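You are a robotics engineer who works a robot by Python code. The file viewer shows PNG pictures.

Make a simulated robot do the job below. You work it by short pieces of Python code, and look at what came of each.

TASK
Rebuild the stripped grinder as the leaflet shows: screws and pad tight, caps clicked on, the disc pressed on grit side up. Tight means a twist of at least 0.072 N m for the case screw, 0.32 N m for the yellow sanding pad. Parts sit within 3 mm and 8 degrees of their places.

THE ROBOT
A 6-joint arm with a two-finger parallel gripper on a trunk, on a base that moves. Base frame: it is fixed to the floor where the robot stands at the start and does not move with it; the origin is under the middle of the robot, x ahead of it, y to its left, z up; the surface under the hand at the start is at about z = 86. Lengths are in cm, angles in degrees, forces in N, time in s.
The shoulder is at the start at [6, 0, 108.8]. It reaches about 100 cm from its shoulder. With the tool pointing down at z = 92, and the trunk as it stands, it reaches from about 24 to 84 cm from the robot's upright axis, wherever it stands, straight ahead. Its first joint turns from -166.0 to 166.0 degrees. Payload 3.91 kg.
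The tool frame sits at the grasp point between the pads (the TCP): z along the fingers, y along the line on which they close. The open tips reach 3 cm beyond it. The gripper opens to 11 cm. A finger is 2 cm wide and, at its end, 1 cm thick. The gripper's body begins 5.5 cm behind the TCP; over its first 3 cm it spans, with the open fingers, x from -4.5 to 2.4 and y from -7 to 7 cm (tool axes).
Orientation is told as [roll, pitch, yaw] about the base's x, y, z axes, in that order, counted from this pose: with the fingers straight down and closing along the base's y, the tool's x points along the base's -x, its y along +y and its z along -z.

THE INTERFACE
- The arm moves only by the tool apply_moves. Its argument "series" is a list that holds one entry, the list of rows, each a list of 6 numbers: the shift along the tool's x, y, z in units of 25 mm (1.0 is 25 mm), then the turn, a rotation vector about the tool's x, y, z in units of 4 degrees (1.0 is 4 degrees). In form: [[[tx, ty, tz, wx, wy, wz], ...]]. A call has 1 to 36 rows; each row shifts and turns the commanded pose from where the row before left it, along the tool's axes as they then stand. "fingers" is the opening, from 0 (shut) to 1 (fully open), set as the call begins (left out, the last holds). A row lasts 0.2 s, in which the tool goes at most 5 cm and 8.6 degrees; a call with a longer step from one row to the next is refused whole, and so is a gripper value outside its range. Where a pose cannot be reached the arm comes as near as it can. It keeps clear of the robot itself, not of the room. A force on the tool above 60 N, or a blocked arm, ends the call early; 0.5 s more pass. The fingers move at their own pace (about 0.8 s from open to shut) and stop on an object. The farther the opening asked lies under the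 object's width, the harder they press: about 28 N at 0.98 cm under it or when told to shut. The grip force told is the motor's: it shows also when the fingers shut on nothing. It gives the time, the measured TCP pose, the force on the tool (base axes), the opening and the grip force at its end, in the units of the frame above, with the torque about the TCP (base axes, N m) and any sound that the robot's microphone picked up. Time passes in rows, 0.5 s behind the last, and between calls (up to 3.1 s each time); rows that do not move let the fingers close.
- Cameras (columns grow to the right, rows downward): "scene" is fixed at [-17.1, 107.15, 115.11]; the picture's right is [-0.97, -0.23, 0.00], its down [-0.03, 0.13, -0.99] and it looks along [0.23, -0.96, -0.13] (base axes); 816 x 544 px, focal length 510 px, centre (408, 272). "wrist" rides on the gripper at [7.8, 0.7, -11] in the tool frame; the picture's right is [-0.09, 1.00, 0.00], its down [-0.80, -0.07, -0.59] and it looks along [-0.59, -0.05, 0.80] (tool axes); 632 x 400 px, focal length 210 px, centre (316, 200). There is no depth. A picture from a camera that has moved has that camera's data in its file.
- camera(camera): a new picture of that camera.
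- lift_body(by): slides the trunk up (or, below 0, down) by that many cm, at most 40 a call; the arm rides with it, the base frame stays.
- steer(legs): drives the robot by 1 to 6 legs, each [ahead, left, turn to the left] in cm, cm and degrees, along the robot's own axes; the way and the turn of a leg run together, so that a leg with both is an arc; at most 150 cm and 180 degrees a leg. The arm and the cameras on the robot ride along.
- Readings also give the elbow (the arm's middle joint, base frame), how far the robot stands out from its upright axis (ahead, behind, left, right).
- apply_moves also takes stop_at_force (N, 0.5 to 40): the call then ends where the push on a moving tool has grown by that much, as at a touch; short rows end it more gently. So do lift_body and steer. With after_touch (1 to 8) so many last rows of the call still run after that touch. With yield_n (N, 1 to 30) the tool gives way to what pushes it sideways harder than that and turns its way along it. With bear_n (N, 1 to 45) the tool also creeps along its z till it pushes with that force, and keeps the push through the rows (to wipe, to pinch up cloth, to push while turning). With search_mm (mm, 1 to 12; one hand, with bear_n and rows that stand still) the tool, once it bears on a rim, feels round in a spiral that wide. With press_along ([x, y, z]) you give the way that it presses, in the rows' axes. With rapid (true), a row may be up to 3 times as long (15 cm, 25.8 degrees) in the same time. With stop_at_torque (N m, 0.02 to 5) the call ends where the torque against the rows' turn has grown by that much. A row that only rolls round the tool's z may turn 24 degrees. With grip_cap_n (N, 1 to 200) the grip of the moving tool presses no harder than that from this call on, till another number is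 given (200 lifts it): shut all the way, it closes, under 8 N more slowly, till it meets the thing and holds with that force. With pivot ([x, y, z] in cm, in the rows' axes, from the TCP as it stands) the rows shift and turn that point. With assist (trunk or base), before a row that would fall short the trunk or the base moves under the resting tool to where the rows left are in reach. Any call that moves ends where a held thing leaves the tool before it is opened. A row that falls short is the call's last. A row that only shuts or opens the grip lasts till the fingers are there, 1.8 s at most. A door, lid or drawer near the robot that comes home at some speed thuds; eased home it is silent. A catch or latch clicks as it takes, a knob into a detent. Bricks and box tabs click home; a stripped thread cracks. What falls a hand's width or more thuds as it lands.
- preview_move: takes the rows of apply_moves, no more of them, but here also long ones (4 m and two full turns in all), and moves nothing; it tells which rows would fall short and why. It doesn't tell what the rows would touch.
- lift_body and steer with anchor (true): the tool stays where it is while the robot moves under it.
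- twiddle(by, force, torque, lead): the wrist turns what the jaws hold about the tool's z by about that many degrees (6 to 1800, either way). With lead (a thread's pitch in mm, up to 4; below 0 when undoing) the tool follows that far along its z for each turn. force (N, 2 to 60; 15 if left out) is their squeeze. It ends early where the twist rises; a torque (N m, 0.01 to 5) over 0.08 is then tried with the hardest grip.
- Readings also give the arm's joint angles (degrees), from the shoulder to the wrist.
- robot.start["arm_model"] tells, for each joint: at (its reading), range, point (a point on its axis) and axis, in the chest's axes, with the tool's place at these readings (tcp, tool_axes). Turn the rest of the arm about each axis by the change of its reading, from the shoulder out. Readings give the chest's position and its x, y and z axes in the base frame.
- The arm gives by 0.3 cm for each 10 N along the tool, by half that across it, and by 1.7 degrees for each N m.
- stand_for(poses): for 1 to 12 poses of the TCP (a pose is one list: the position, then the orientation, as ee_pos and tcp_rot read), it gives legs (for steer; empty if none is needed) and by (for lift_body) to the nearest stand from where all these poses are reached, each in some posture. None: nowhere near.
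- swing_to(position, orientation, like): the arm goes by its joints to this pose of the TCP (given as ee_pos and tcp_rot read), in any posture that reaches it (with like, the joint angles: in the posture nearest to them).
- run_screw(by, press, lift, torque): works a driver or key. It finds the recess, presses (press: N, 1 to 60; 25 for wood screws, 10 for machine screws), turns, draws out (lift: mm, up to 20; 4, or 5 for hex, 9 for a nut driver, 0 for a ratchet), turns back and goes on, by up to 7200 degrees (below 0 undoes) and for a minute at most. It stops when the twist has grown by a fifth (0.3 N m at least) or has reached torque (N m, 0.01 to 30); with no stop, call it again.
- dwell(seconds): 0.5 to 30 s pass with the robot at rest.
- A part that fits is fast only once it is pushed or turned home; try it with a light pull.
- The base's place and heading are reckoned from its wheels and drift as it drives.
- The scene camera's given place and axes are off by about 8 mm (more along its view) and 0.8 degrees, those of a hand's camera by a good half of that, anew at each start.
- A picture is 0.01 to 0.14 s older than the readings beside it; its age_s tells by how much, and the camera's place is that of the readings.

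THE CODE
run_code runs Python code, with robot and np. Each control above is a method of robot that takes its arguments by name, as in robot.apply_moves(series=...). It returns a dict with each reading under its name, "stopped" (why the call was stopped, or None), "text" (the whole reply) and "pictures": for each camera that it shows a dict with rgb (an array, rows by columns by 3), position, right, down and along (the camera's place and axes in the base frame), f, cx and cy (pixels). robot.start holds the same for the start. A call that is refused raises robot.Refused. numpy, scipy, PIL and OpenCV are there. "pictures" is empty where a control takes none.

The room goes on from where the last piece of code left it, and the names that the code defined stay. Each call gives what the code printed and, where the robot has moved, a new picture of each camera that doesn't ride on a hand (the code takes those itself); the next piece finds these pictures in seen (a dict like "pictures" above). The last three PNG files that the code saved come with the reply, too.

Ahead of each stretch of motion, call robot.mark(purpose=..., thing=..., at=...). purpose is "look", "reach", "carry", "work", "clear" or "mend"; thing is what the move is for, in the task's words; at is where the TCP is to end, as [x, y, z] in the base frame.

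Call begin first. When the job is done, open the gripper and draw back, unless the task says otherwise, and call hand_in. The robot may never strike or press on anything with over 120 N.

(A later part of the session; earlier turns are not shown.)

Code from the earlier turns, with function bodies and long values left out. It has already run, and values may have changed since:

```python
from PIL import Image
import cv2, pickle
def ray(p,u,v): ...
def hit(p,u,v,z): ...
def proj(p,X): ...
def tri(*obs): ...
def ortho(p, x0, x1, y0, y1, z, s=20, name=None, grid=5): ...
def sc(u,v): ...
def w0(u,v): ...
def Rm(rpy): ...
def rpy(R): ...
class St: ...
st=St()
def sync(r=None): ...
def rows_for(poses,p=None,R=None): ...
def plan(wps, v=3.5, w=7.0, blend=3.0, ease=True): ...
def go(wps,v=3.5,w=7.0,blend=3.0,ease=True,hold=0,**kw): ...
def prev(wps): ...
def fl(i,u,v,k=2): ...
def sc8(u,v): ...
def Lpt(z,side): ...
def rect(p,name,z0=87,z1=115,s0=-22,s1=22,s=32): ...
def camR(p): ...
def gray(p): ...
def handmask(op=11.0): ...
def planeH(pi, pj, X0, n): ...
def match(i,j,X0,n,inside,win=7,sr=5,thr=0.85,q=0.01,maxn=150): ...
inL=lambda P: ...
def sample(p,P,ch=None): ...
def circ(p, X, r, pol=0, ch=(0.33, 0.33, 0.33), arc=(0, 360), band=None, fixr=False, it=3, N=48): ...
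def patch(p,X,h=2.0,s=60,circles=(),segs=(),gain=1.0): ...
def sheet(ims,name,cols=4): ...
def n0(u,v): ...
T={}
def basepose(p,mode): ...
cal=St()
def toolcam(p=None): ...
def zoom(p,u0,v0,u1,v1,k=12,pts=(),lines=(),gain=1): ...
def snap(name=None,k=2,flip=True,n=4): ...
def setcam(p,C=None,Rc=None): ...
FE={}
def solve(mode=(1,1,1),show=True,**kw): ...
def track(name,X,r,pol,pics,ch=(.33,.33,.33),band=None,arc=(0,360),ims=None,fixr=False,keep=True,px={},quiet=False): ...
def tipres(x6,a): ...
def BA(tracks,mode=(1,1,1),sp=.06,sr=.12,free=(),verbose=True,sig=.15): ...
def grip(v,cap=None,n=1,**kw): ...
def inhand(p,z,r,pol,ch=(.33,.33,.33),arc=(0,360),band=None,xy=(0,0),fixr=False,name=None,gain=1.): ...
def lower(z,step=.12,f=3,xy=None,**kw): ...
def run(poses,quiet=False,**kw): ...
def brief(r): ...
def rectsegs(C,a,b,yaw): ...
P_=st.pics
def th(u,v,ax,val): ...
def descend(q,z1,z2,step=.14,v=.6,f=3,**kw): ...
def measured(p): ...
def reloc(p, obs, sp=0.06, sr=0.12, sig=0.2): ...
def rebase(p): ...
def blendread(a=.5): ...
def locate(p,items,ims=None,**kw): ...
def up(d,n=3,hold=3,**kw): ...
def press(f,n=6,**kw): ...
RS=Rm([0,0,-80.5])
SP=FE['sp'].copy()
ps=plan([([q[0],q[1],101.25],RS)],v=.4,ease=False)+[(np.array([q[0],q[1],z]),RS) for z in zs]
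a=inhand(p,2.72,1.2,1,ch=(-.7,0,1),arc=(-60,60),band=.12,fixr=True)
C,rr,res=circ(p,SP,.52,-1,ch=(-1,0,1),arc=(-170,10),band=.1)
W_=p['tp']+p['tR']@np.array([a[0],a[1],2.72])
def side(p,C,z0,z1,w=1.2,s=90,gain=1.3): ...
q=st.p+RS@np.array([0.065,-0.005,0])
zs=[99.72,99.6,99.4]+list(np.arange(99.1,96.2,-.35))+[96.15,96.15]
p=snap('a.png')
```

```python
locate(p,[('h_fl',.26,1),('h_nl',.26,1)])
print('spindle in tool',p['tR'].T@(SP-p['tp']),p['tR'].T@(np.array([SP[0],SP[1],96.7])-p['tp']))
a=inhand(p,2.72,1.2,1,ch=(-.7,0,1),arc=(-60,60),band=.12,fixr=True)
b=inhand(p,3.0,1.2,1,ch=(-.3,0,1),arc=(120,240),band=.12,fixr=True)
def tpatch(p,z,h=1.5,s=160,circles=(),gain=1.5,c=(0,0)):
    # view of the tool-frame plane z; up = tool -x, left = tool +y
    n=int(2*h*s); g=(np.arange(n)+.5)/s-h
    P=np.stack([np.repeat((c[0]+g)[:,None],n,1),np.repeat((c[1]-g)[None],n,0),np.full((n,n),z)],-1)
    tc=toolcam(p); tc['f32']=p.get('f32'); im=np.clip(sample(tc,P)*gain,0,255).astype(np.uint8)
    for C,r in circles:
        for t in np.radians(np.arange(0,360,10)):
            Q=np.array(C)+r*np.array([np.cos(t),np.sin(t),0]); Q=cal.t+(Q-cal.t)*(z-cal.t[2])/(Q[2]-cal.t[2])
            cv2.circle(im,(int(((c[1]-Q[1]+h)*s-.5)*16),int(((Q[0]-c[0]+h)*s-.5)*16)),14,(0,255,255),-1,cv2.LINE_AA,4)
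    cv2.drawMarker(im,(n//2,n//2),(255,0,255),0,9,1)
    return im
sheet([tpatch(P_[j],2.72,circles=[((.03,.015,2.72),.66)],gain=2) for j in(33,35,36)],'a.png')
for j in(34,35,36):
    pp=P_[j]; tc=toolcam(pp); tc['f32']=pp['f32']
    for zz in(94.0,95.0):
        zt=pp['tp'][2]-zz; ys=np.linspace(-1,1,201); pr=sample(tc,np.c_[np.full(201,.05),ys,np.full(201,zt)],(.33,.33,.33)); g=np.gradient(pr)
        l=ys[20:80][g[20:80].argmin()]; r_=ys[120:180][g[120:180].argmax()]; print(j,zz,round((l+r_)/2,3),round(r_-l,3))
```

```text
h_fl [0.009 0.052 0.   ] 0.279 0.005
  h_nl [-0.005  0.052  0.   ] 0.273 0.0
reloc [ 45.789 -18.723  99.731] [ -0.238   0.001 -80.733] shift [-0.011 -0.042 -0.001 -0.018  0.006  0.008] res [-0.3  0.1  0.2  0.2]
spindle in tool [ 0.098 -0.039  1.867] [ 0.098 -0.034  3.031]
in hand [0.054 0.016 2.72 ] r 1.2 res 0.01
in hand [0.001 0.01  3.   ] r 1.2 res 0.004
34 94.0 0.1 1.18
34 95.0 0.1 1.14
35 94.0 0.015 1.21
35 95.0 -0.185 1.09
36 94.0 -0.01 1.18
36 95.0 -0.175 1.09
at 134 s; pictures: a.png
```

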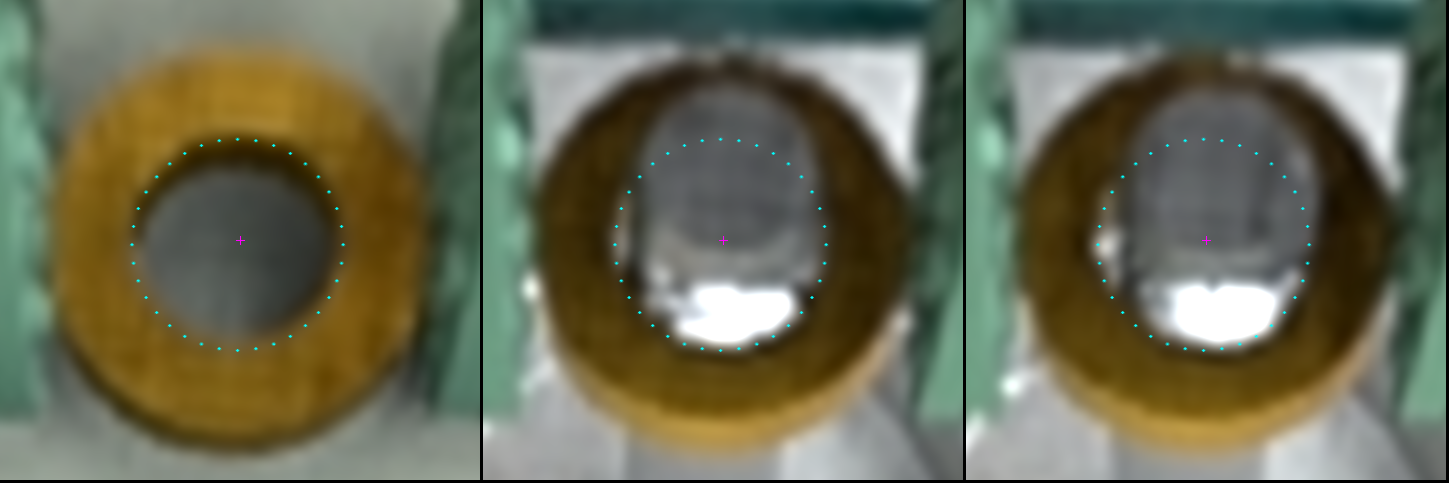

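```python
rebase(p); q=st.p+RS@np.array([0.065,-0.045,0]); print(q)
zs=[99.9,99.9,99.75,99.6,99.4]+list(np.arange(99.1,96.2,-.35))+[96.15,96.15]
r=run([(np.array([q[0],q[1],z]),RS) for z in zs],stop_at_force=3)
p=snap('a.png')
Image.fromarray(zoom(p,275,115,365,215,9,gain=1.5)).save('b.png')
```

```text
[ 45.734 -18.666  99.731]
t=137.8 | ee_pos=[45.85, -18.57, 96.15] | tcp_rot=[0.1, -0.4, -80.9] | wrist_force=[-0.3, -0.7, 0.3] | ft_torque=[-0.02, 0.02, -0.03] | opening=2.31 | grasp_force=13.1
    cmd [ 45.734 -18.666  96.15 ] [  0.    0.  -80.5]
pic 37
at 138 s; pictures: scene, a.png, b.png
```

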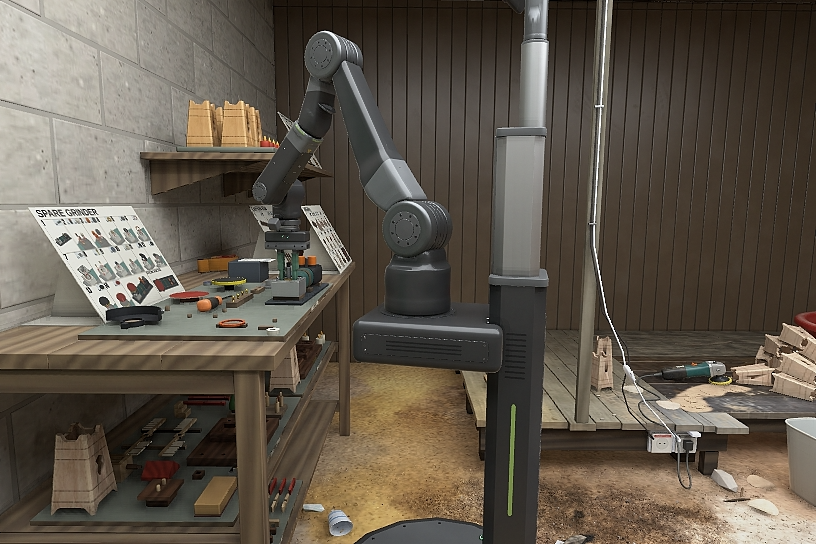

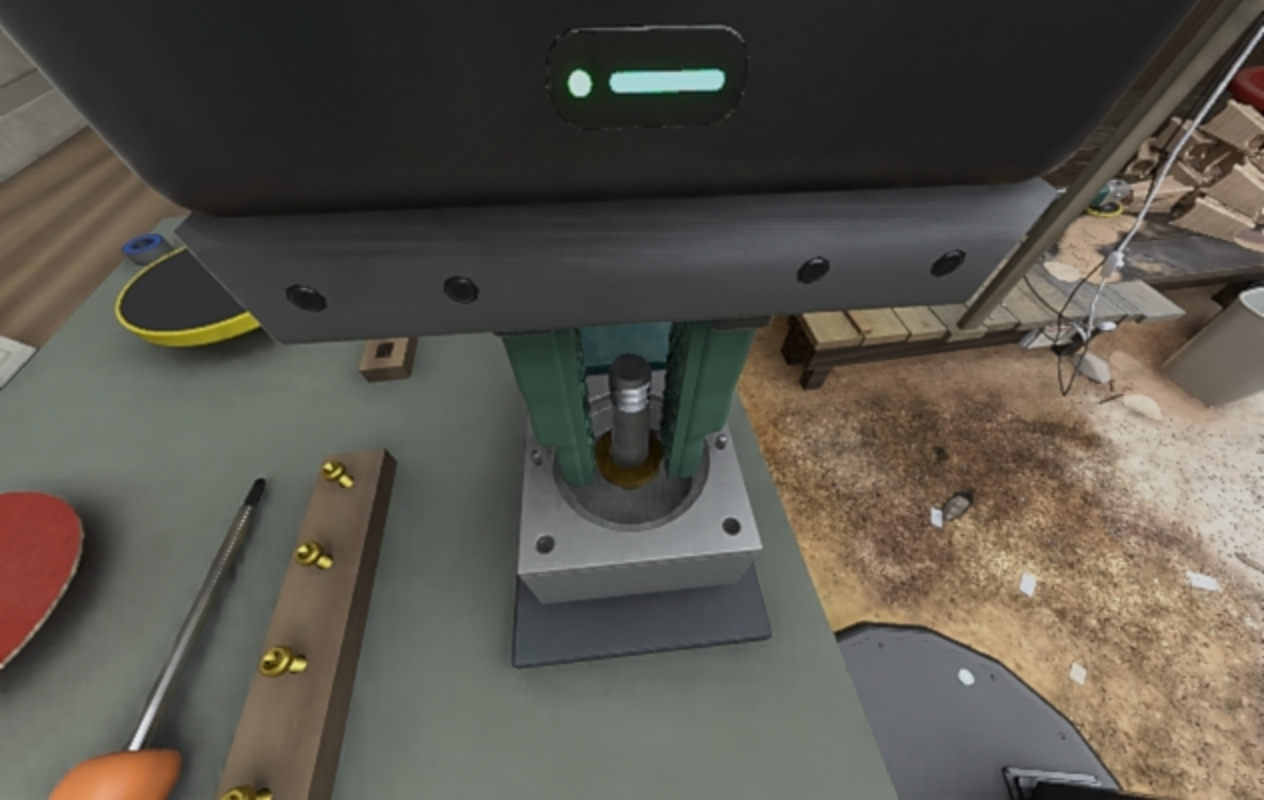

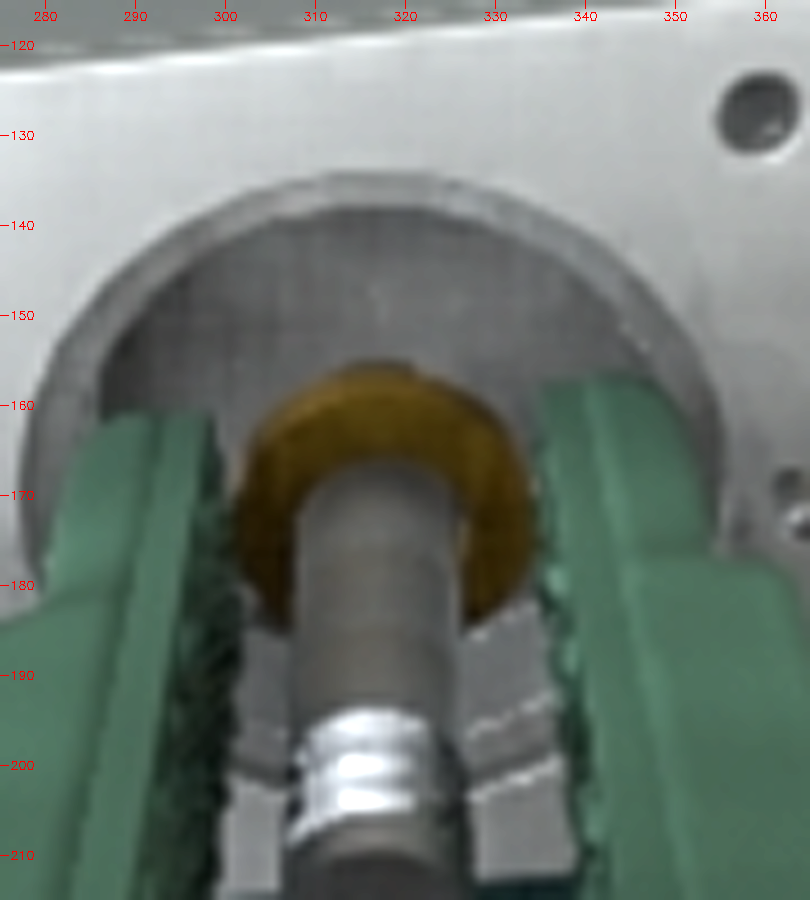

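```python
robot.mark(purpose='clear',thing='brass washer',at=[q[0],q[1],102.5])
grip(0.25)
p=snap()
Image.fromarray(zoom(p,275,115,365,215,9,gain=1.5)).save('b.png')
ims=[]
G,e=tri(fl(22,646,392),fl(26,128,718),fl(31,288,387),fl(32,213,322)); print(G,e)
track('gear',G,.65,1,[22,26,31,32],band=.2,ims=ims)
solve((.5,1,1),show=False); G=FE['gear']; print(G)
for j in(22,26,31,32): C,rr,res=circ(P_[j],G,1.15,-1,band=.15); print(C,rr)
sheet([patch(P_[j],G,h=3,s=60,circles=[(G,.65),(G,1.15)],gain=1.5) for j in(22,26,31,32)]+[side(P_[j],G,86.5,90,w=2.6,s=70) for j in(20,24,32)],'a.png',4)
```

```text
t=139.3 | ee_pos=[45.83, -18.62, 96.13] | tcp_rot=[0.5, -0.5, -80.4] | wrist_force=[0.5, 0.0, 0.6] | ft_torque=[0.0, 0.02, -0.01] | opening=2.72 | grasp_force=0.0
    mean force: [-0.24, -0.33, 0.25]
pic 38
[69.935  4.377 88.383] [array([-0.1, -0. ]), array([ 2.2, -0.5]), array([-0.5, -0.6]), array([-0.9,  0.2])]
gear 22 [69.963  4.394 88.383] 0.622 0.009
gear 26 [69.835  4.35  88.383] 0.638 0.006
gear 31 [69.926  4.338 88.383] 0.629 0.011
gear 32 [69.927  4.42  88.383] 0.632 0.009
mode (0.5, 1, 1) cost 87.7 med px 0.04 tips [-0.026  0.092 -0.019] [-0.  -0.2  0.1 -0.   0.1 -0.1 -0.3 -0.6  0.1 -0.1  0.   0.2  0.1  0.1]
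 dt [-0.55  -0.081  0.782] +- [0.03  0.021 0.049] dr [0.259 0.068 0.253] +- [0.052 0.078 0.054]
[69.915  4.372 88.376]
[69.9    4.375 88.376] 1.1080338768098255
[69.9    4.374 88.376] 1.1106092931574283
[69.909  4.381 88.376] 1.1206485438995737
[69.897  4.387 88.376] 1.1094443572490236
at 139 s; pictures: scene, b.png, a.png
```

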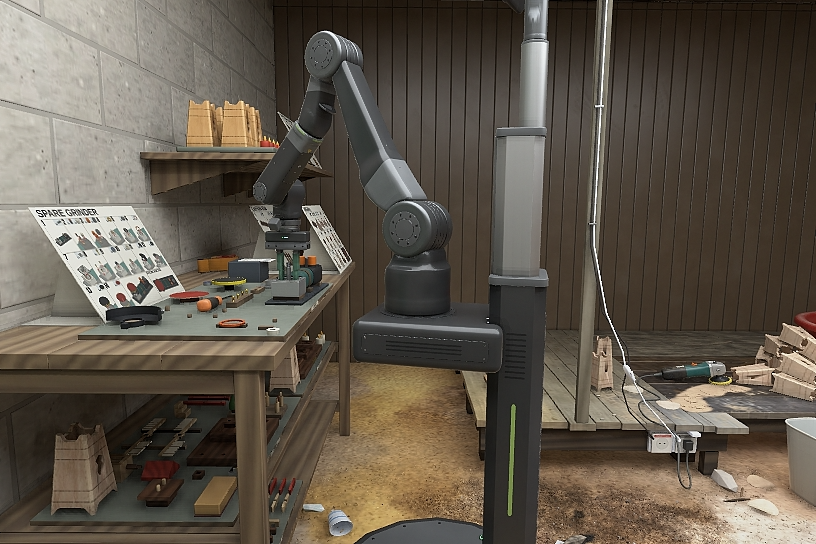

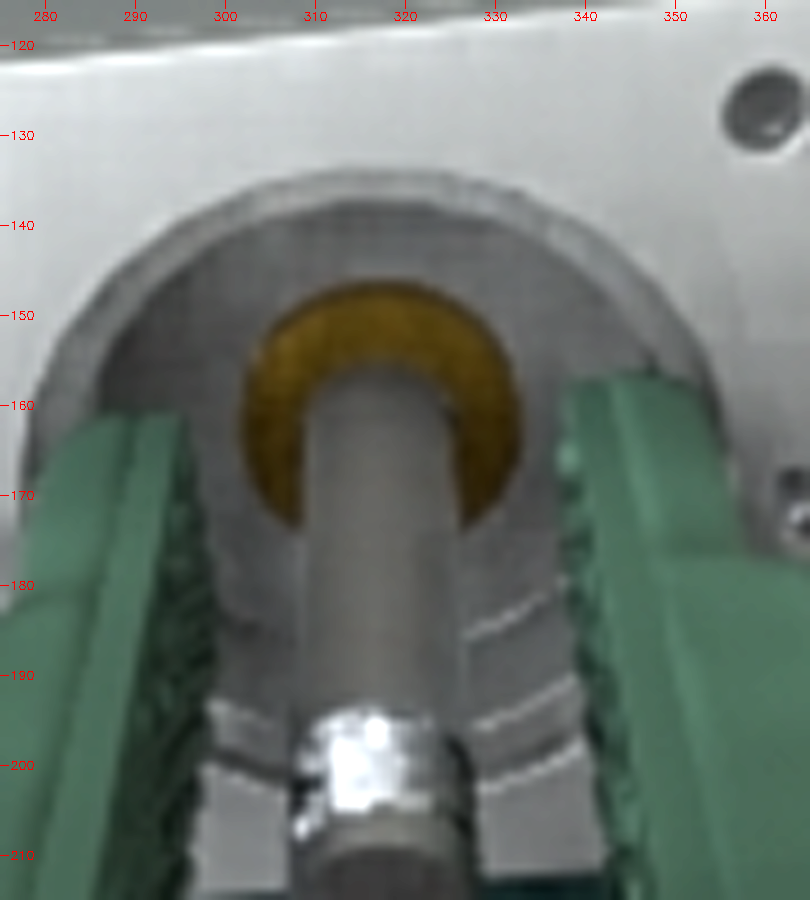

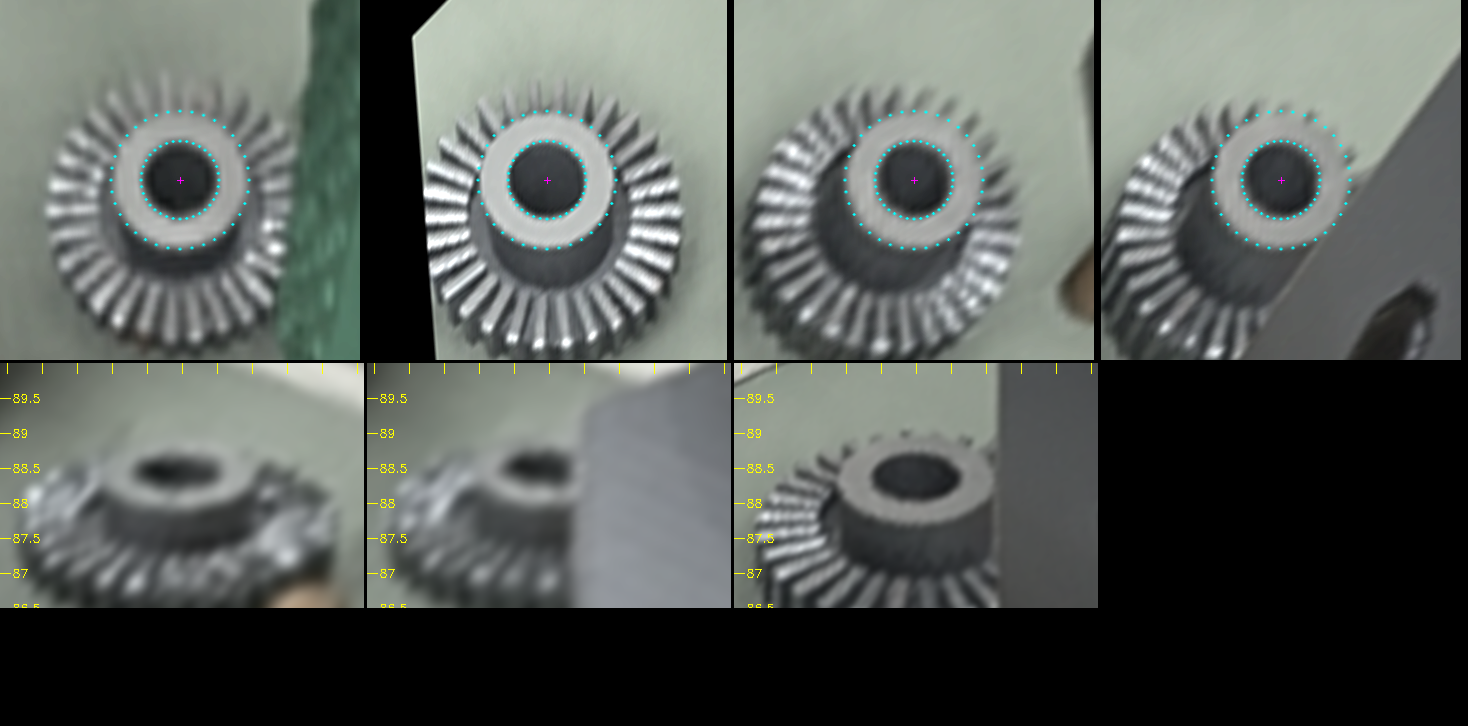

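```python
sync(); st.p=np.array([45.76,-18.65,96.14]); st.R=Rm([0.3,-0.4,-80.6])
robot.mark(purpose='reach',thing='gear',at=[G[0],G[1],94.5])
ps=plan([([45.76,-18.65,103.5],RS),([62,-3,100],RS),([G[0],G[1],97],RS),([G[0],G[1],94.5],RS)],v=3.5,blend=2)
run(ps[:4],quiet=True); run(ps[4:],fingers=0.29)
p=snap('a.png'); i=len(P_)-1; p['cp'],p['cR']=measured(p); setcam(p)
ims=[]; locate(p,[('gear',.63,1)],ims); sheet(ims,'b.png'); print(p['tR'].T@(G-p['tp']))
```

```text
t=143.2 | ee_pos=[69.79, 4.3, 94.59] | tcp_rot=[-0.2, 0.1, -80.4] | wrist_force=[0.0, -0.2, 0.1] | ft_torque=[0.0, 0.03, 0.02] | opening=3.22 | grasp_force=0.2
    cmd [69.915  4.372 94.5  ] [  0.    0.  -80.5]
pic 39
  gear [-0.19  -0.086  0.   ] 0.632 0.006
reloc [69.957  4.522 94.524] [ -0.197   0.074 -80.406] shift [ 0.16   0.059 -0.021  0.023 -0.042  0.001] res [ 0.9 -0.4]
[-0.148 -0.046  6.149]
at 143 s; pictures: scene, a.png, b.png
```

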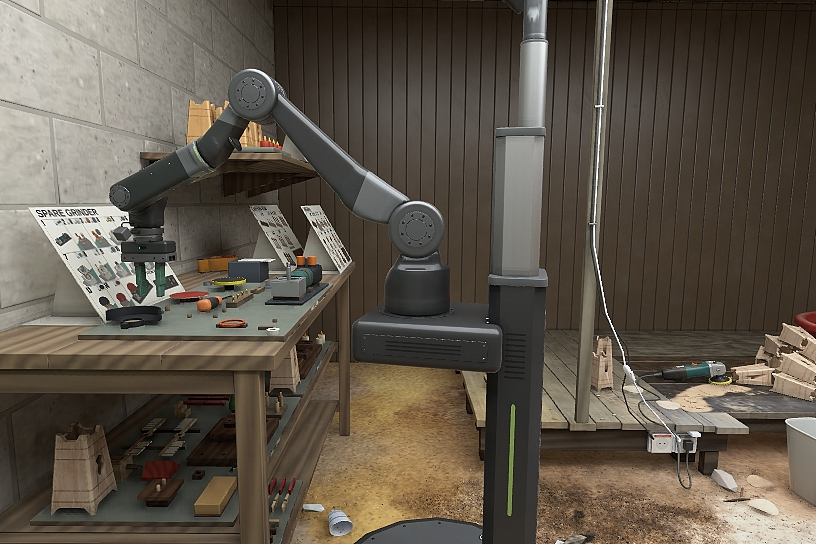

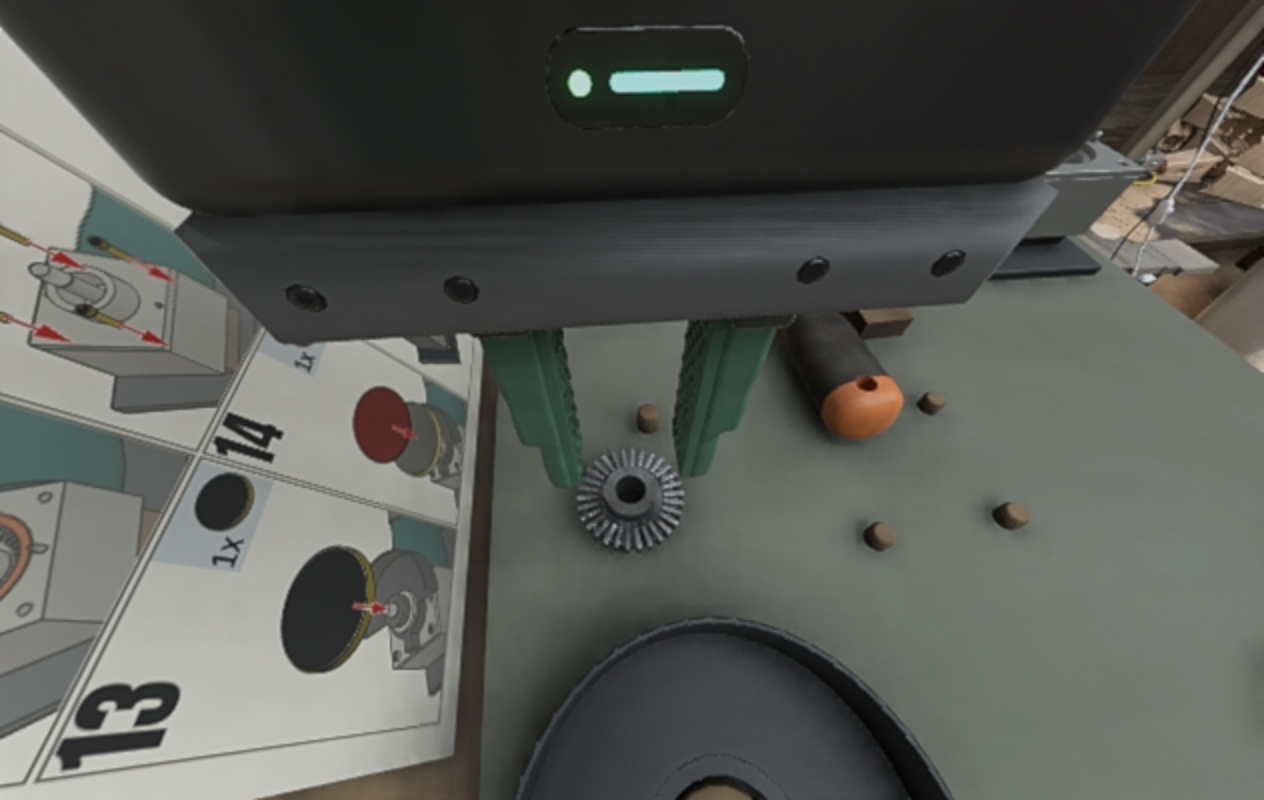

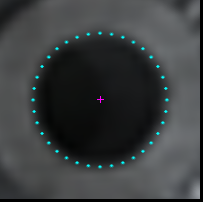

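```python
setcam(p); track('gear',G,.63,1,[39],band=.25)
solve((.5,1,1),show=False); G=FE['gear'].copy(); print(G,p['tp'],rpy(p['tR']),p['tR'].T@(G-p['tp']))
for j in(22,26,31,32,39): print(j,P_[j]['tp']-basepose(P_[j],(.5,1,1))[0], np.round(proj(P_[j],G)-[t[1:] for t in T['gear'] if t[0]==j][0],2))
Gb=G.copy(); Gb[2]=87.2
sheet([patch(P_[j],G,h=3,s=60,circles=[(G,.63),(G,1.11),(Gb,2.2)],gain=1.5) for j in(22,26,32,39)]+[side(P_[j],G,85.5,90,w=2.6,s=70) for j in(20,31,32,39)],'a.png',4)
```

```text
gear 39 [69.725  4.286 88.376] 0.632 0.005
mode (0.5, 1, 1) cost 89.9 med px 0.04 tips [-0.026  0.093 -0.019] [-0.1 -0.2  0.1  0.   0.1 -0.1 -0.3 -0.6  0.  -0.1  0.   0.2  0.1  0.1]
 dt [-0.55  -0.082  0.778] +- [0.03  0.021 0.049] dr [0.248 0.073 0.256] +- [0.052 0.078 0.053]
[69.794  4.389 88.488] [69.864  4.504 94.529] [ -0.211   0.07  -80.407] [-0.109 -0.066  6.041]
22 [-0.044 -0.004 -0.034] [ 0.01 -0.03]
26 [-0.051  0.025  0.04 ] [ 0.02 -0.01]
31 [ 0.013 -0.013 -0.029] [-0.01  0.02]
32 [-0.023 -0.063  0.026] [-0.01  0.04]
39 [ 0.067  0.04  -0.016] [ 0.02 -0.02]
at 143 s; pictures: a.png
```

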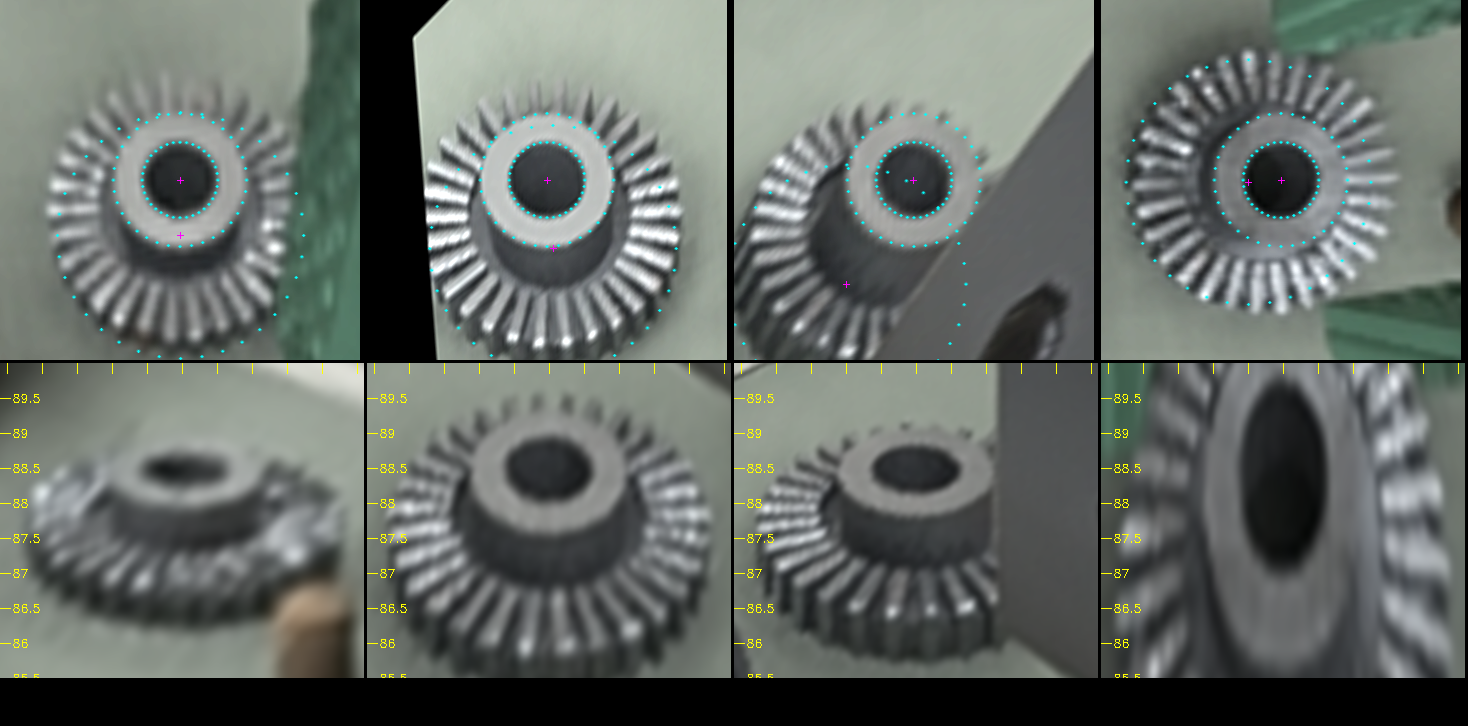

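```python
rebase(p)
robot.mark(purpose='reach',thing='gear',at=[G[0],G[1],91.05])
ps=plan([([G[0],G[1],91.5],RS)],v=.6,ease=False)+[(np.array([G[0],G[1],z]),RS) for z in (91.3,91.15,91.05,91.05)]
r=run(ps,stop_at_force=2.5)
grip(0,cap=200); pg=snap()
robot.mark(purpose='carry',thing='gear',at=[SP[0],SP[1],103])
go([([G[0],G[1],96],RS),([55,-10,103.5],RS),([SP[0]+1,SP[1]+1,104],RS),([SP[0],SP[1],103],RS)],v=3.2,blend=3)
p=snap('a.png')
ims=[]; locate(p,[('h_fl',.26,1),('h_nl',.26,1)],ims)
print(pg['tp'],pg['ee'])
for z in(2.45,2.55,2.65):
    inhand(p,z,.63,1,band=.15); 
o=inhand(p,2.55,1.11,-1,band=.12,name='b.png',gain=2)
```

```text
t=145.9 | ee_pos=[69.87, 4.25, 91.05] | tcp_rot=[0.3, 0.2, -80.4] | wrist_force=[-0.1, 0.7, -0.1] | ft_torque=[0.02, 0.01, 0.0] | opening=3.22 | grasp_force=0.1
    cmd [69.794  4.389 91.05 ] [  0.    0.  -80.5]
t=146.7 | ee_pos=[69.88, 4.25, 91.09] | tcp_rot=[0.3, 0.2, -80.4] | wrist_force=[0.1, 0.8, 0.3] | ft_torque=[0.02, -0.04, -0.01] | opening=1.99 | grasp_force=28.0
    mean force: [-0.08, 0.14, 0.2]
pic 40
t=150.2 | ee_pos=[45.75, -18.88, 102.8] | tcp_rot=[0.2, 0.2, -80.4] | wrist_force=[0.0, -0.2, -0.3] | ft_torque=[0.02, -0.02, -0.02] | opening=1.99 | grasp_force=28.1
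    cmd [ 45.728 -18.633 103.   ] [  0.    0.  -80.5]
pic 41
  h_fl [0.029 0.054 0.   ] 0.27 0.005
  h_nl [-0.     0.054  0.   ] 0.271 0.005
reloc [ 45.686 -18.84  102.872] [  0.185   0.124 -80.404] shift [-0.01  -0.025 -0.006 -0.018  0.007  0.005] res [-0.4  0.   0.3  0.1]
[69.789  4.292 91.07 ] [69.88  4.25 91.09]
in hand [ 0.021 -0.014  2.45 ] r 0.564 res 0.01
in hand [0.049 0.008 2.55 ] r 0.653 res 0.005
in hand [-0.007 -0.     2.65 ] r 0.657 res 0.005
in hand [ 0.071 -0.094  2.55 ] r 1.082 res 0.015
at 150 s; pictures: scene, a.png, b.png
```

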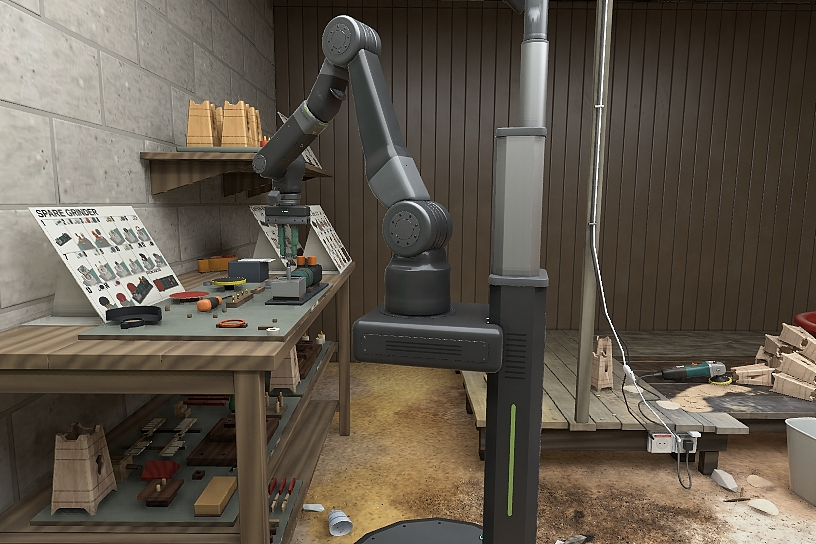

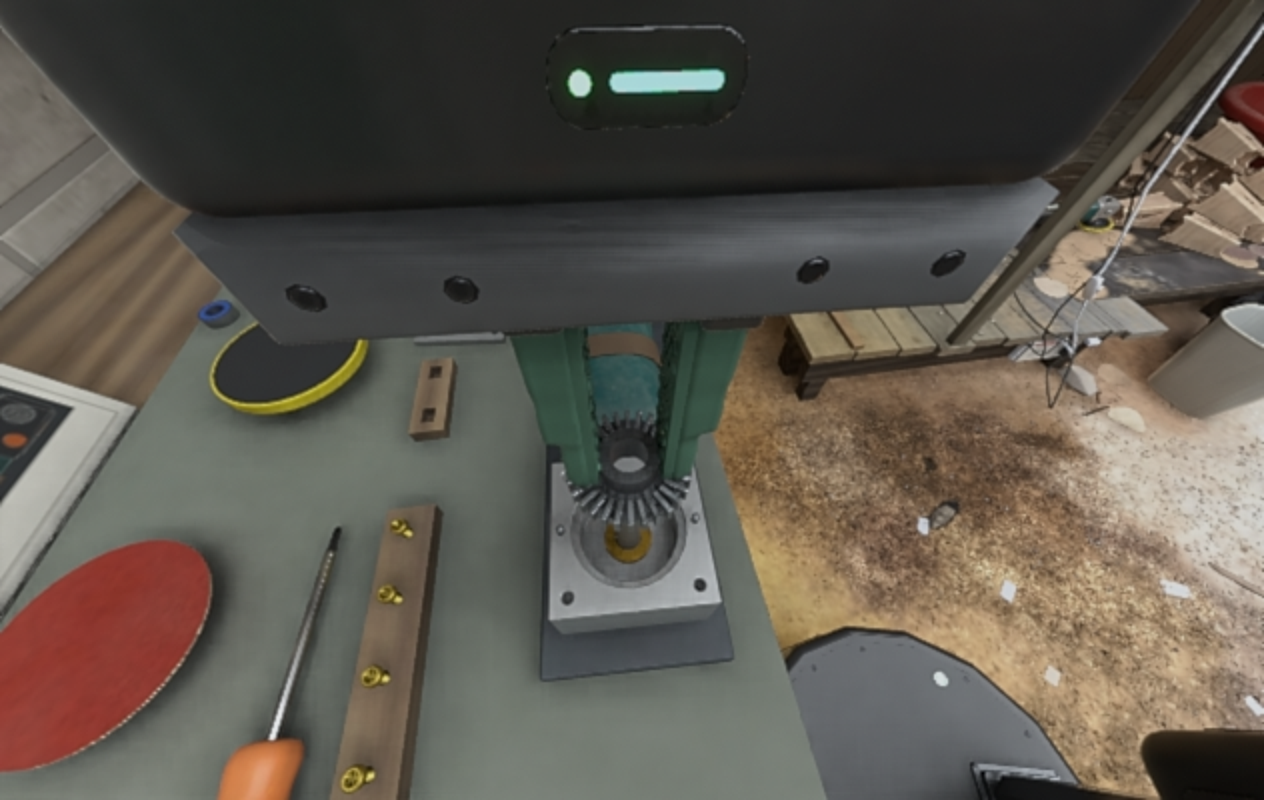

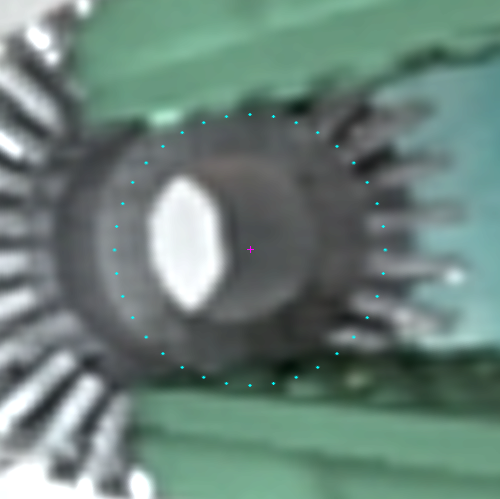

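```python
zt=pg['tp'][2]-G[2]; zb=pg['tp'][2]-87.2; print(zt,zb)
a=inhand(p,zt,.63,-1,arc=(125,235),band=.2,fixr=True,xy=(.15,0))
a2=inhand(p,zt,.63,-1,arc=(-70,70),band=.12,fixr=True,xy=(.15,0))
b=inhand(p,zb,.63,-1,arc=(-55,55),band=.2,fixr=True,xy=(.15,0))
c=inhand(p,zt,1.11,-1,arc=(120,240),band=.12,fixr=True,xy=(.15,0))
sheet([tpatch(pp,zt,h=2,s=120,circles=[(a,.63),(b,.63),(a,1.11)],gain=2) for pp in(pg,p)],'a.png')
```

```text
2.5818841501773733 3.8702721113816807
in hand [0.211 0.02  2.582] r 0.63 res 0.007
in hand [0.128 0.007 2.582] r 0.63 res 0.01
in hand [0.164 0.011 3.87 ] r 0.63 res 0.014
in hand [0.157 0.023 2.582] r 1.11 res 0.004
at 150 s; pictures: a.png
```

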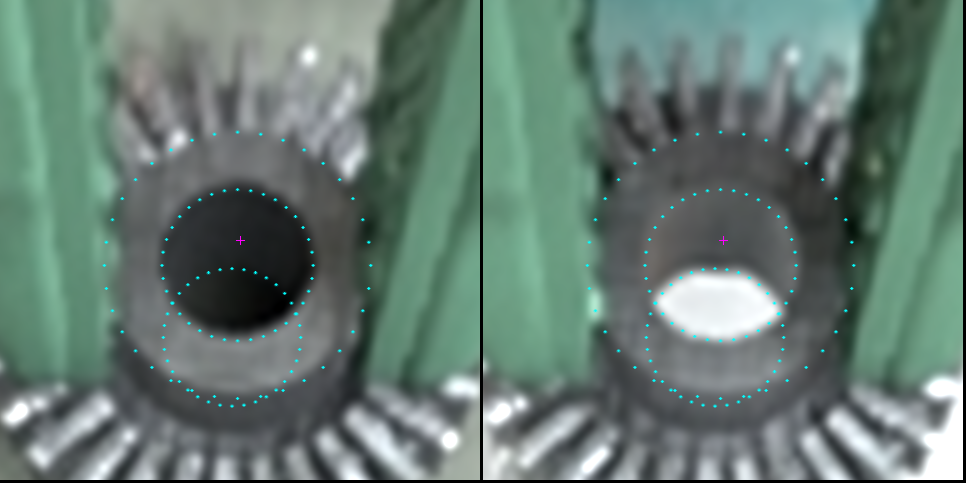

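```python
locate(P_[37],[('h_fl',.26,1),('h_nl',.26,1)]); print('washer run: spindle in tool',P_[37]['tR'].T@(np.array([SP[0],SP[1],93.3])-P_[37]['tp']))
off=np.array([.17,.015,0]); rebase(p); q=SP-RS@off; print(q)
go([([q[0],q[1],101.95],RS)],v=.4,ease=False)
p=snap()
locate(p,[('h_fl',.26,1),('h_nl',.26,1)]); print('spindle in tool',p['tR'].T@(SP-p['tp']))
```

```text
h_fl [-0.016 -0.039  0.   ] 0.28 0.004
  h_nl [-0.047 -0.041  0.   ] 0.278 0.005
reloc [ 45.769 -18.619  96.107] [  0.096  -0.33  -80.771] shift [ 0.027  0.026 -0.027 -0.    -0.007 -0.001] res [-0.2 -0.2  0.4 -0.1]
washer run: spindle in tool [ 0.008 -0.048  2.807]
[ 45.741 -18.803  97.864]
t=151.9 | ee_pos=[45.75, -18.7, 101.87] | tcp_rot=[0.2, 0.2, -80.4] | wrist_force=[-0.7, 0.0, -1.1] | ft_torque=[-0.01, 0.02, -0.01] | opening=1.99 | grasp_force=28.3
    cmd [ 45.741 -18.803 101.95 ] [  0.    0.  -80.5]
pic 42
  h_fl [-0.044 -0.06   0.   ] 0.276 0.005
  h_nl [-0.04  -0.049  0.   ] 0.27 0.005
reloc [ 45.722 -18.704 101.899] [  0.21    0.12  -80.412] shift [ 0.042  0.029 -0.001  0.017 -0.023  0.001] res [ 0.3 -0.3  0.   0.1]
spindle in tool [0.061 0.003 4.035]
at 152 s; pictures: scene
```

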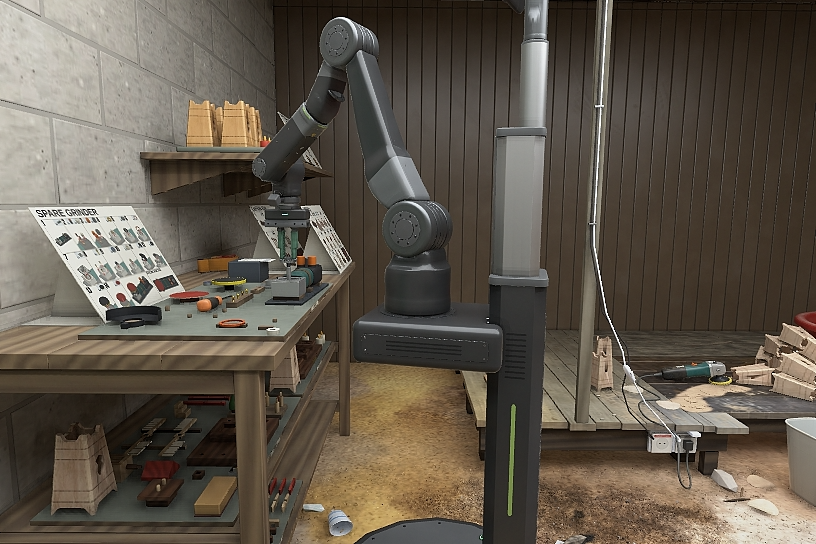

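```python
def slide(p,dxy,zs,f=3,**kw):
    # pure translations from the pose seen in picture p; dxy in tool axes
    rebase(p); q=st.p+st.R@np.array([dxy[0],dxy[1],0]); R=st.R.copy()
    return run([(np.array([q[0],q[1],z]),R) for z in zs],stop_at_force=f,**kw)
robot.mark(purpose='carry',thing='gear',at=[SP[0],SP[1]-.15,96])
zs=[101.87,101.8]+list(np.arange(101.6,100.1,-.2))+list(np.arange(99.9,96.2,-.35))+[96.05,96.05]
r=slide(p,(-.10,-.012),zs,f=4)
p=snap('a.png')
locate(p,[('h_fl',.26,1),('h_nl',.26,1)]); print('spindle in tool',p['tR'].T@(SP-p['tp']))
```

```text
t=154.4 | ee_pos=[45.63, -18.75, 100.62] | tcp_rot=[0.3, 0.2, -80.4] | wrist_force=[1.2, -0.4, -1.3] | ft_torque=[-0.04, -0.03, -0.02] | opening=1.99 | grasp_force=27.8
    stopped in row 10: the force on the tool changed by as much as was asked; the commanded pose now lies on the row's line, as far along as the tool got
    cmd [ 45.727 -18.805 100.62 ] [  0.21    0.12  -80.412]
pic 43
  h_fl [0.003 0.01  0.   ] 0.276 0.006
  h_nl [0.015 0.022 0.   ] 0.276 0.006
reloc [ 45.653 -18.781 100.615] [  0.221   0.156 -80.403] shift [ 0.007 -0.02   0.012 -0.008 -0.001  0.007] res [ 0.2 -0.1 -0.1  0.3]
spindle in tool [0.126 0.088 2.752]
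at 154 s; pictures: scene, a.png
```

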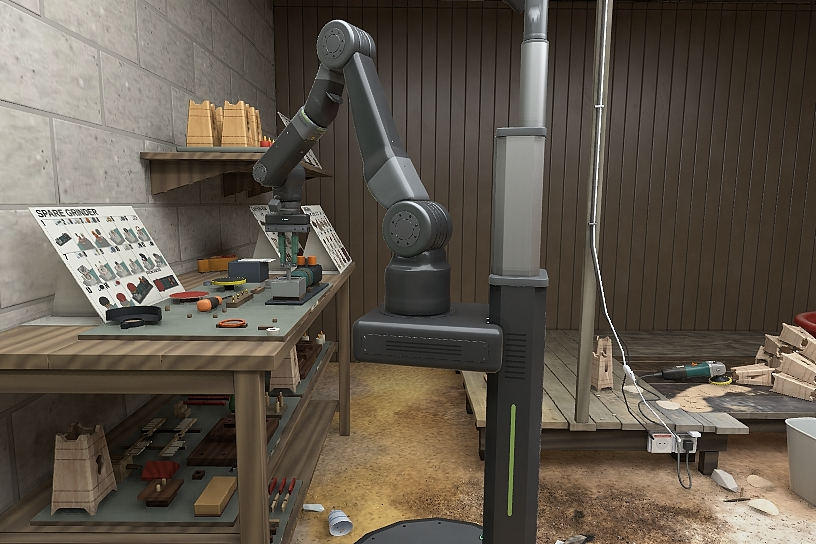

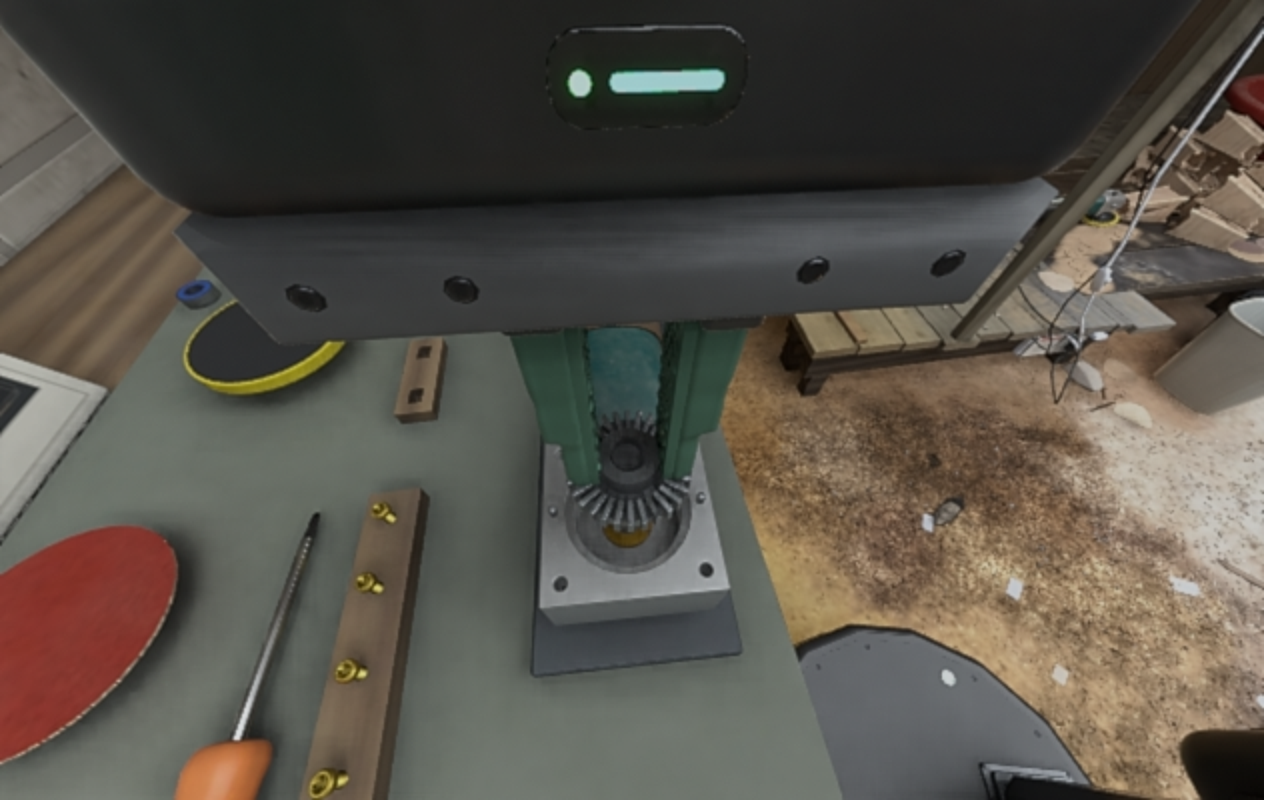

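```python
zs=[100.76,100.76,100.62,100.45,100.25]+list(np.arange(99.9,96.2,-.35))+[96.05,96.05]
r=slide(p,(-.04,.095),zs,f=4)
p=snap('a.png')
locate(p,[('h_fl',.26,1),('h_nl',.26,1)]); print('spindle in tool',p['tR'].T@(SP-p['tp']))
```

```text
t=156.0 | ee_pos=[45.88, -18.88, 100.65] | tcp_rot=[0.2, 0.2, -80.4] | wrist_force=[0.3, -0.8, -1.3] | ft_torque=[-0.04, -0.01, 0.01] | opening=1.99 | grasp_force=28.4
    stopped in row 6: the force on the tool changed by as much as was asked; the commanded pose now lies on the row's line, as far along as the tool got
    cmd [ 45.753 -18.805 100.65 ] [  0.221   0.156 -80.403]
pic 44
  h_fl [ 0.043 -0.048  0.   ] 0.272 0.005
  h_nl [ 0.036 -0.038  0.   ] 0.273 0.005
reloc [ 45.768 -18.811 100.604] [  0.197   0.181 -80.354] shift [-0.041  0.043 -0.009  0.018  0.022  0.013] res [-0.1 -0.3 -0.1 -0. ]
spindle in tool [ 0.173 -0.02   2.74 ]
at 156 s; pictures: scene, a.png
```

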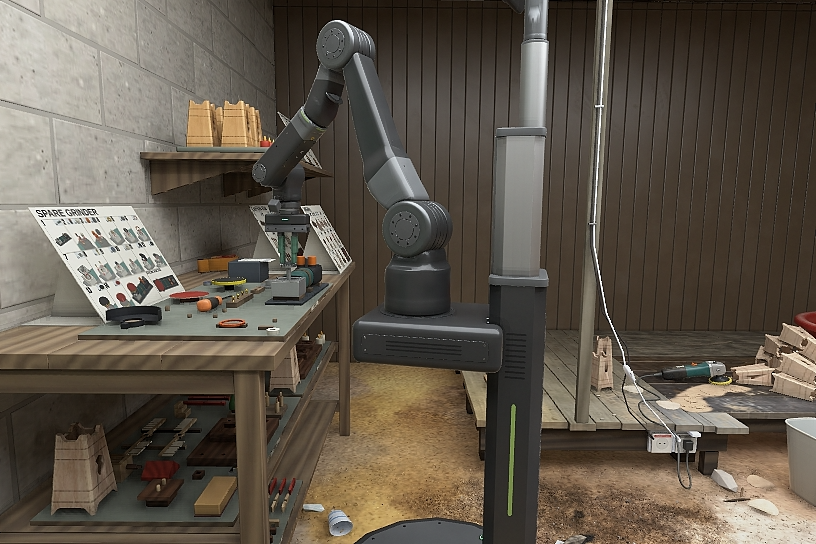

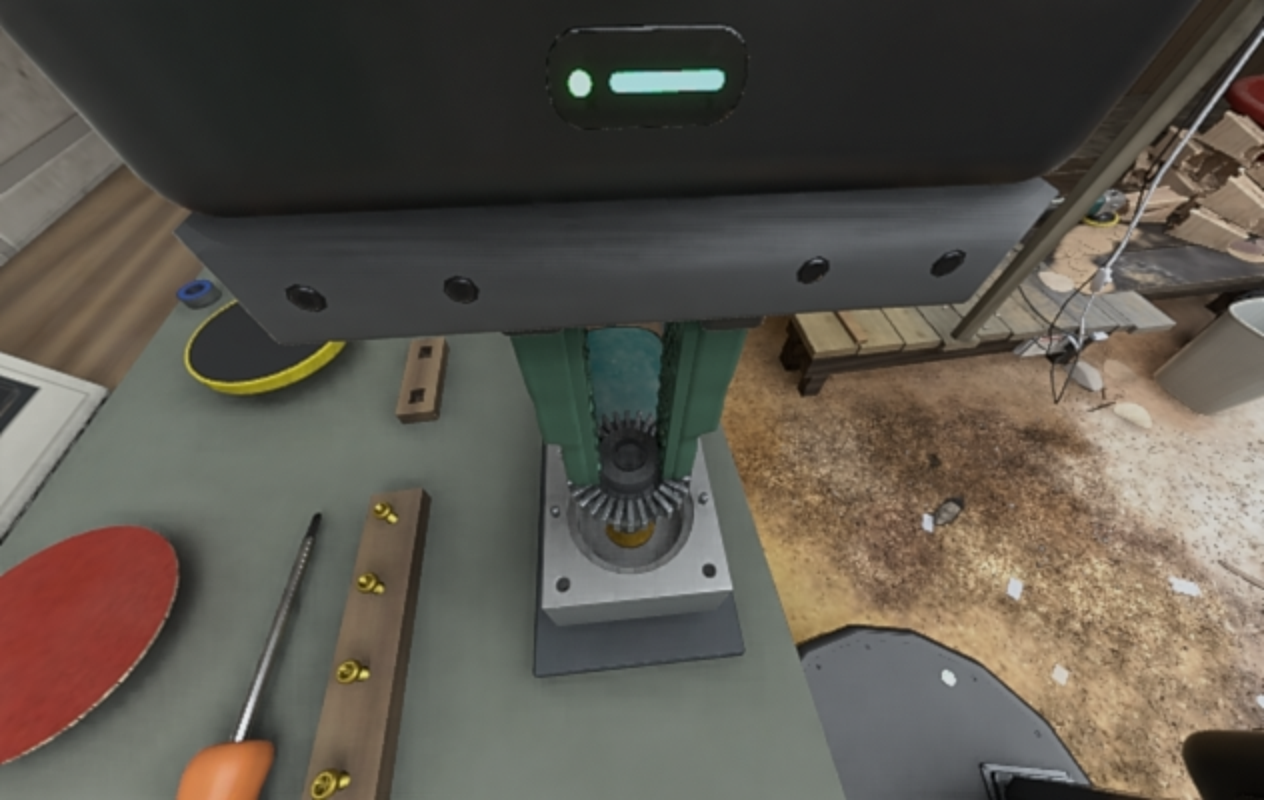

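```python
ims=[]
for j in(42,43,44):
    pp=P_[j]; s_=pp['tR'].T@(SP-pp['tp'])
    ims.append(tpatch(pp,zt,h=1.4,s=160,gain=3.5,c=(.17,0)))
for j in(42,43,44):
    pp=P_[j]; s_=pp['tR'].T@(SP-pp['tp'])
    ims.append(tpatch(pp,zt,h=1.4,s=160,circles=[((.165,.015,zt),.63),(s_,.5)],gain=3.5,c=(.17,0)))
    inhand(pp,zt,1.11,-1,arc=(120,240),band=.1,fixr=True,xy=(.15,0))
    inhand(pp,zt,.63,0,band=.08,xy=(.16,0))
    inhand(pp,zb,2.2,1,arc=(130,230),band=.15,fixr=True,xy=(.15,0))
sheet(ims,'a.png',3)
```

```text
in hand [0.156 0.025 2.582] r 1.11 res 0.005
in hand [0.159 0.024 2.582] r 0.647 res 0.009
in hand [ 0.123 -0.074  3.87 ] r 2.2 res 0.008
in hand [0.157 0.023 2.582] r 1.11 res 0.006
in hand [0.17  0.033 2.582] r 0.643 res 0.008
in hand [0.116 0.014 3.87 ] r 2.2 res 0.003
in hand [0.157 0.026 2.582] r 1.11 res 0.006
in hand [0.168 0.01  2.582] r 0.647 res 0.009
in hand [0.121 0.005 3.87 ] r 2.2 res 0.01
at 156 s; pictures: a.png
```

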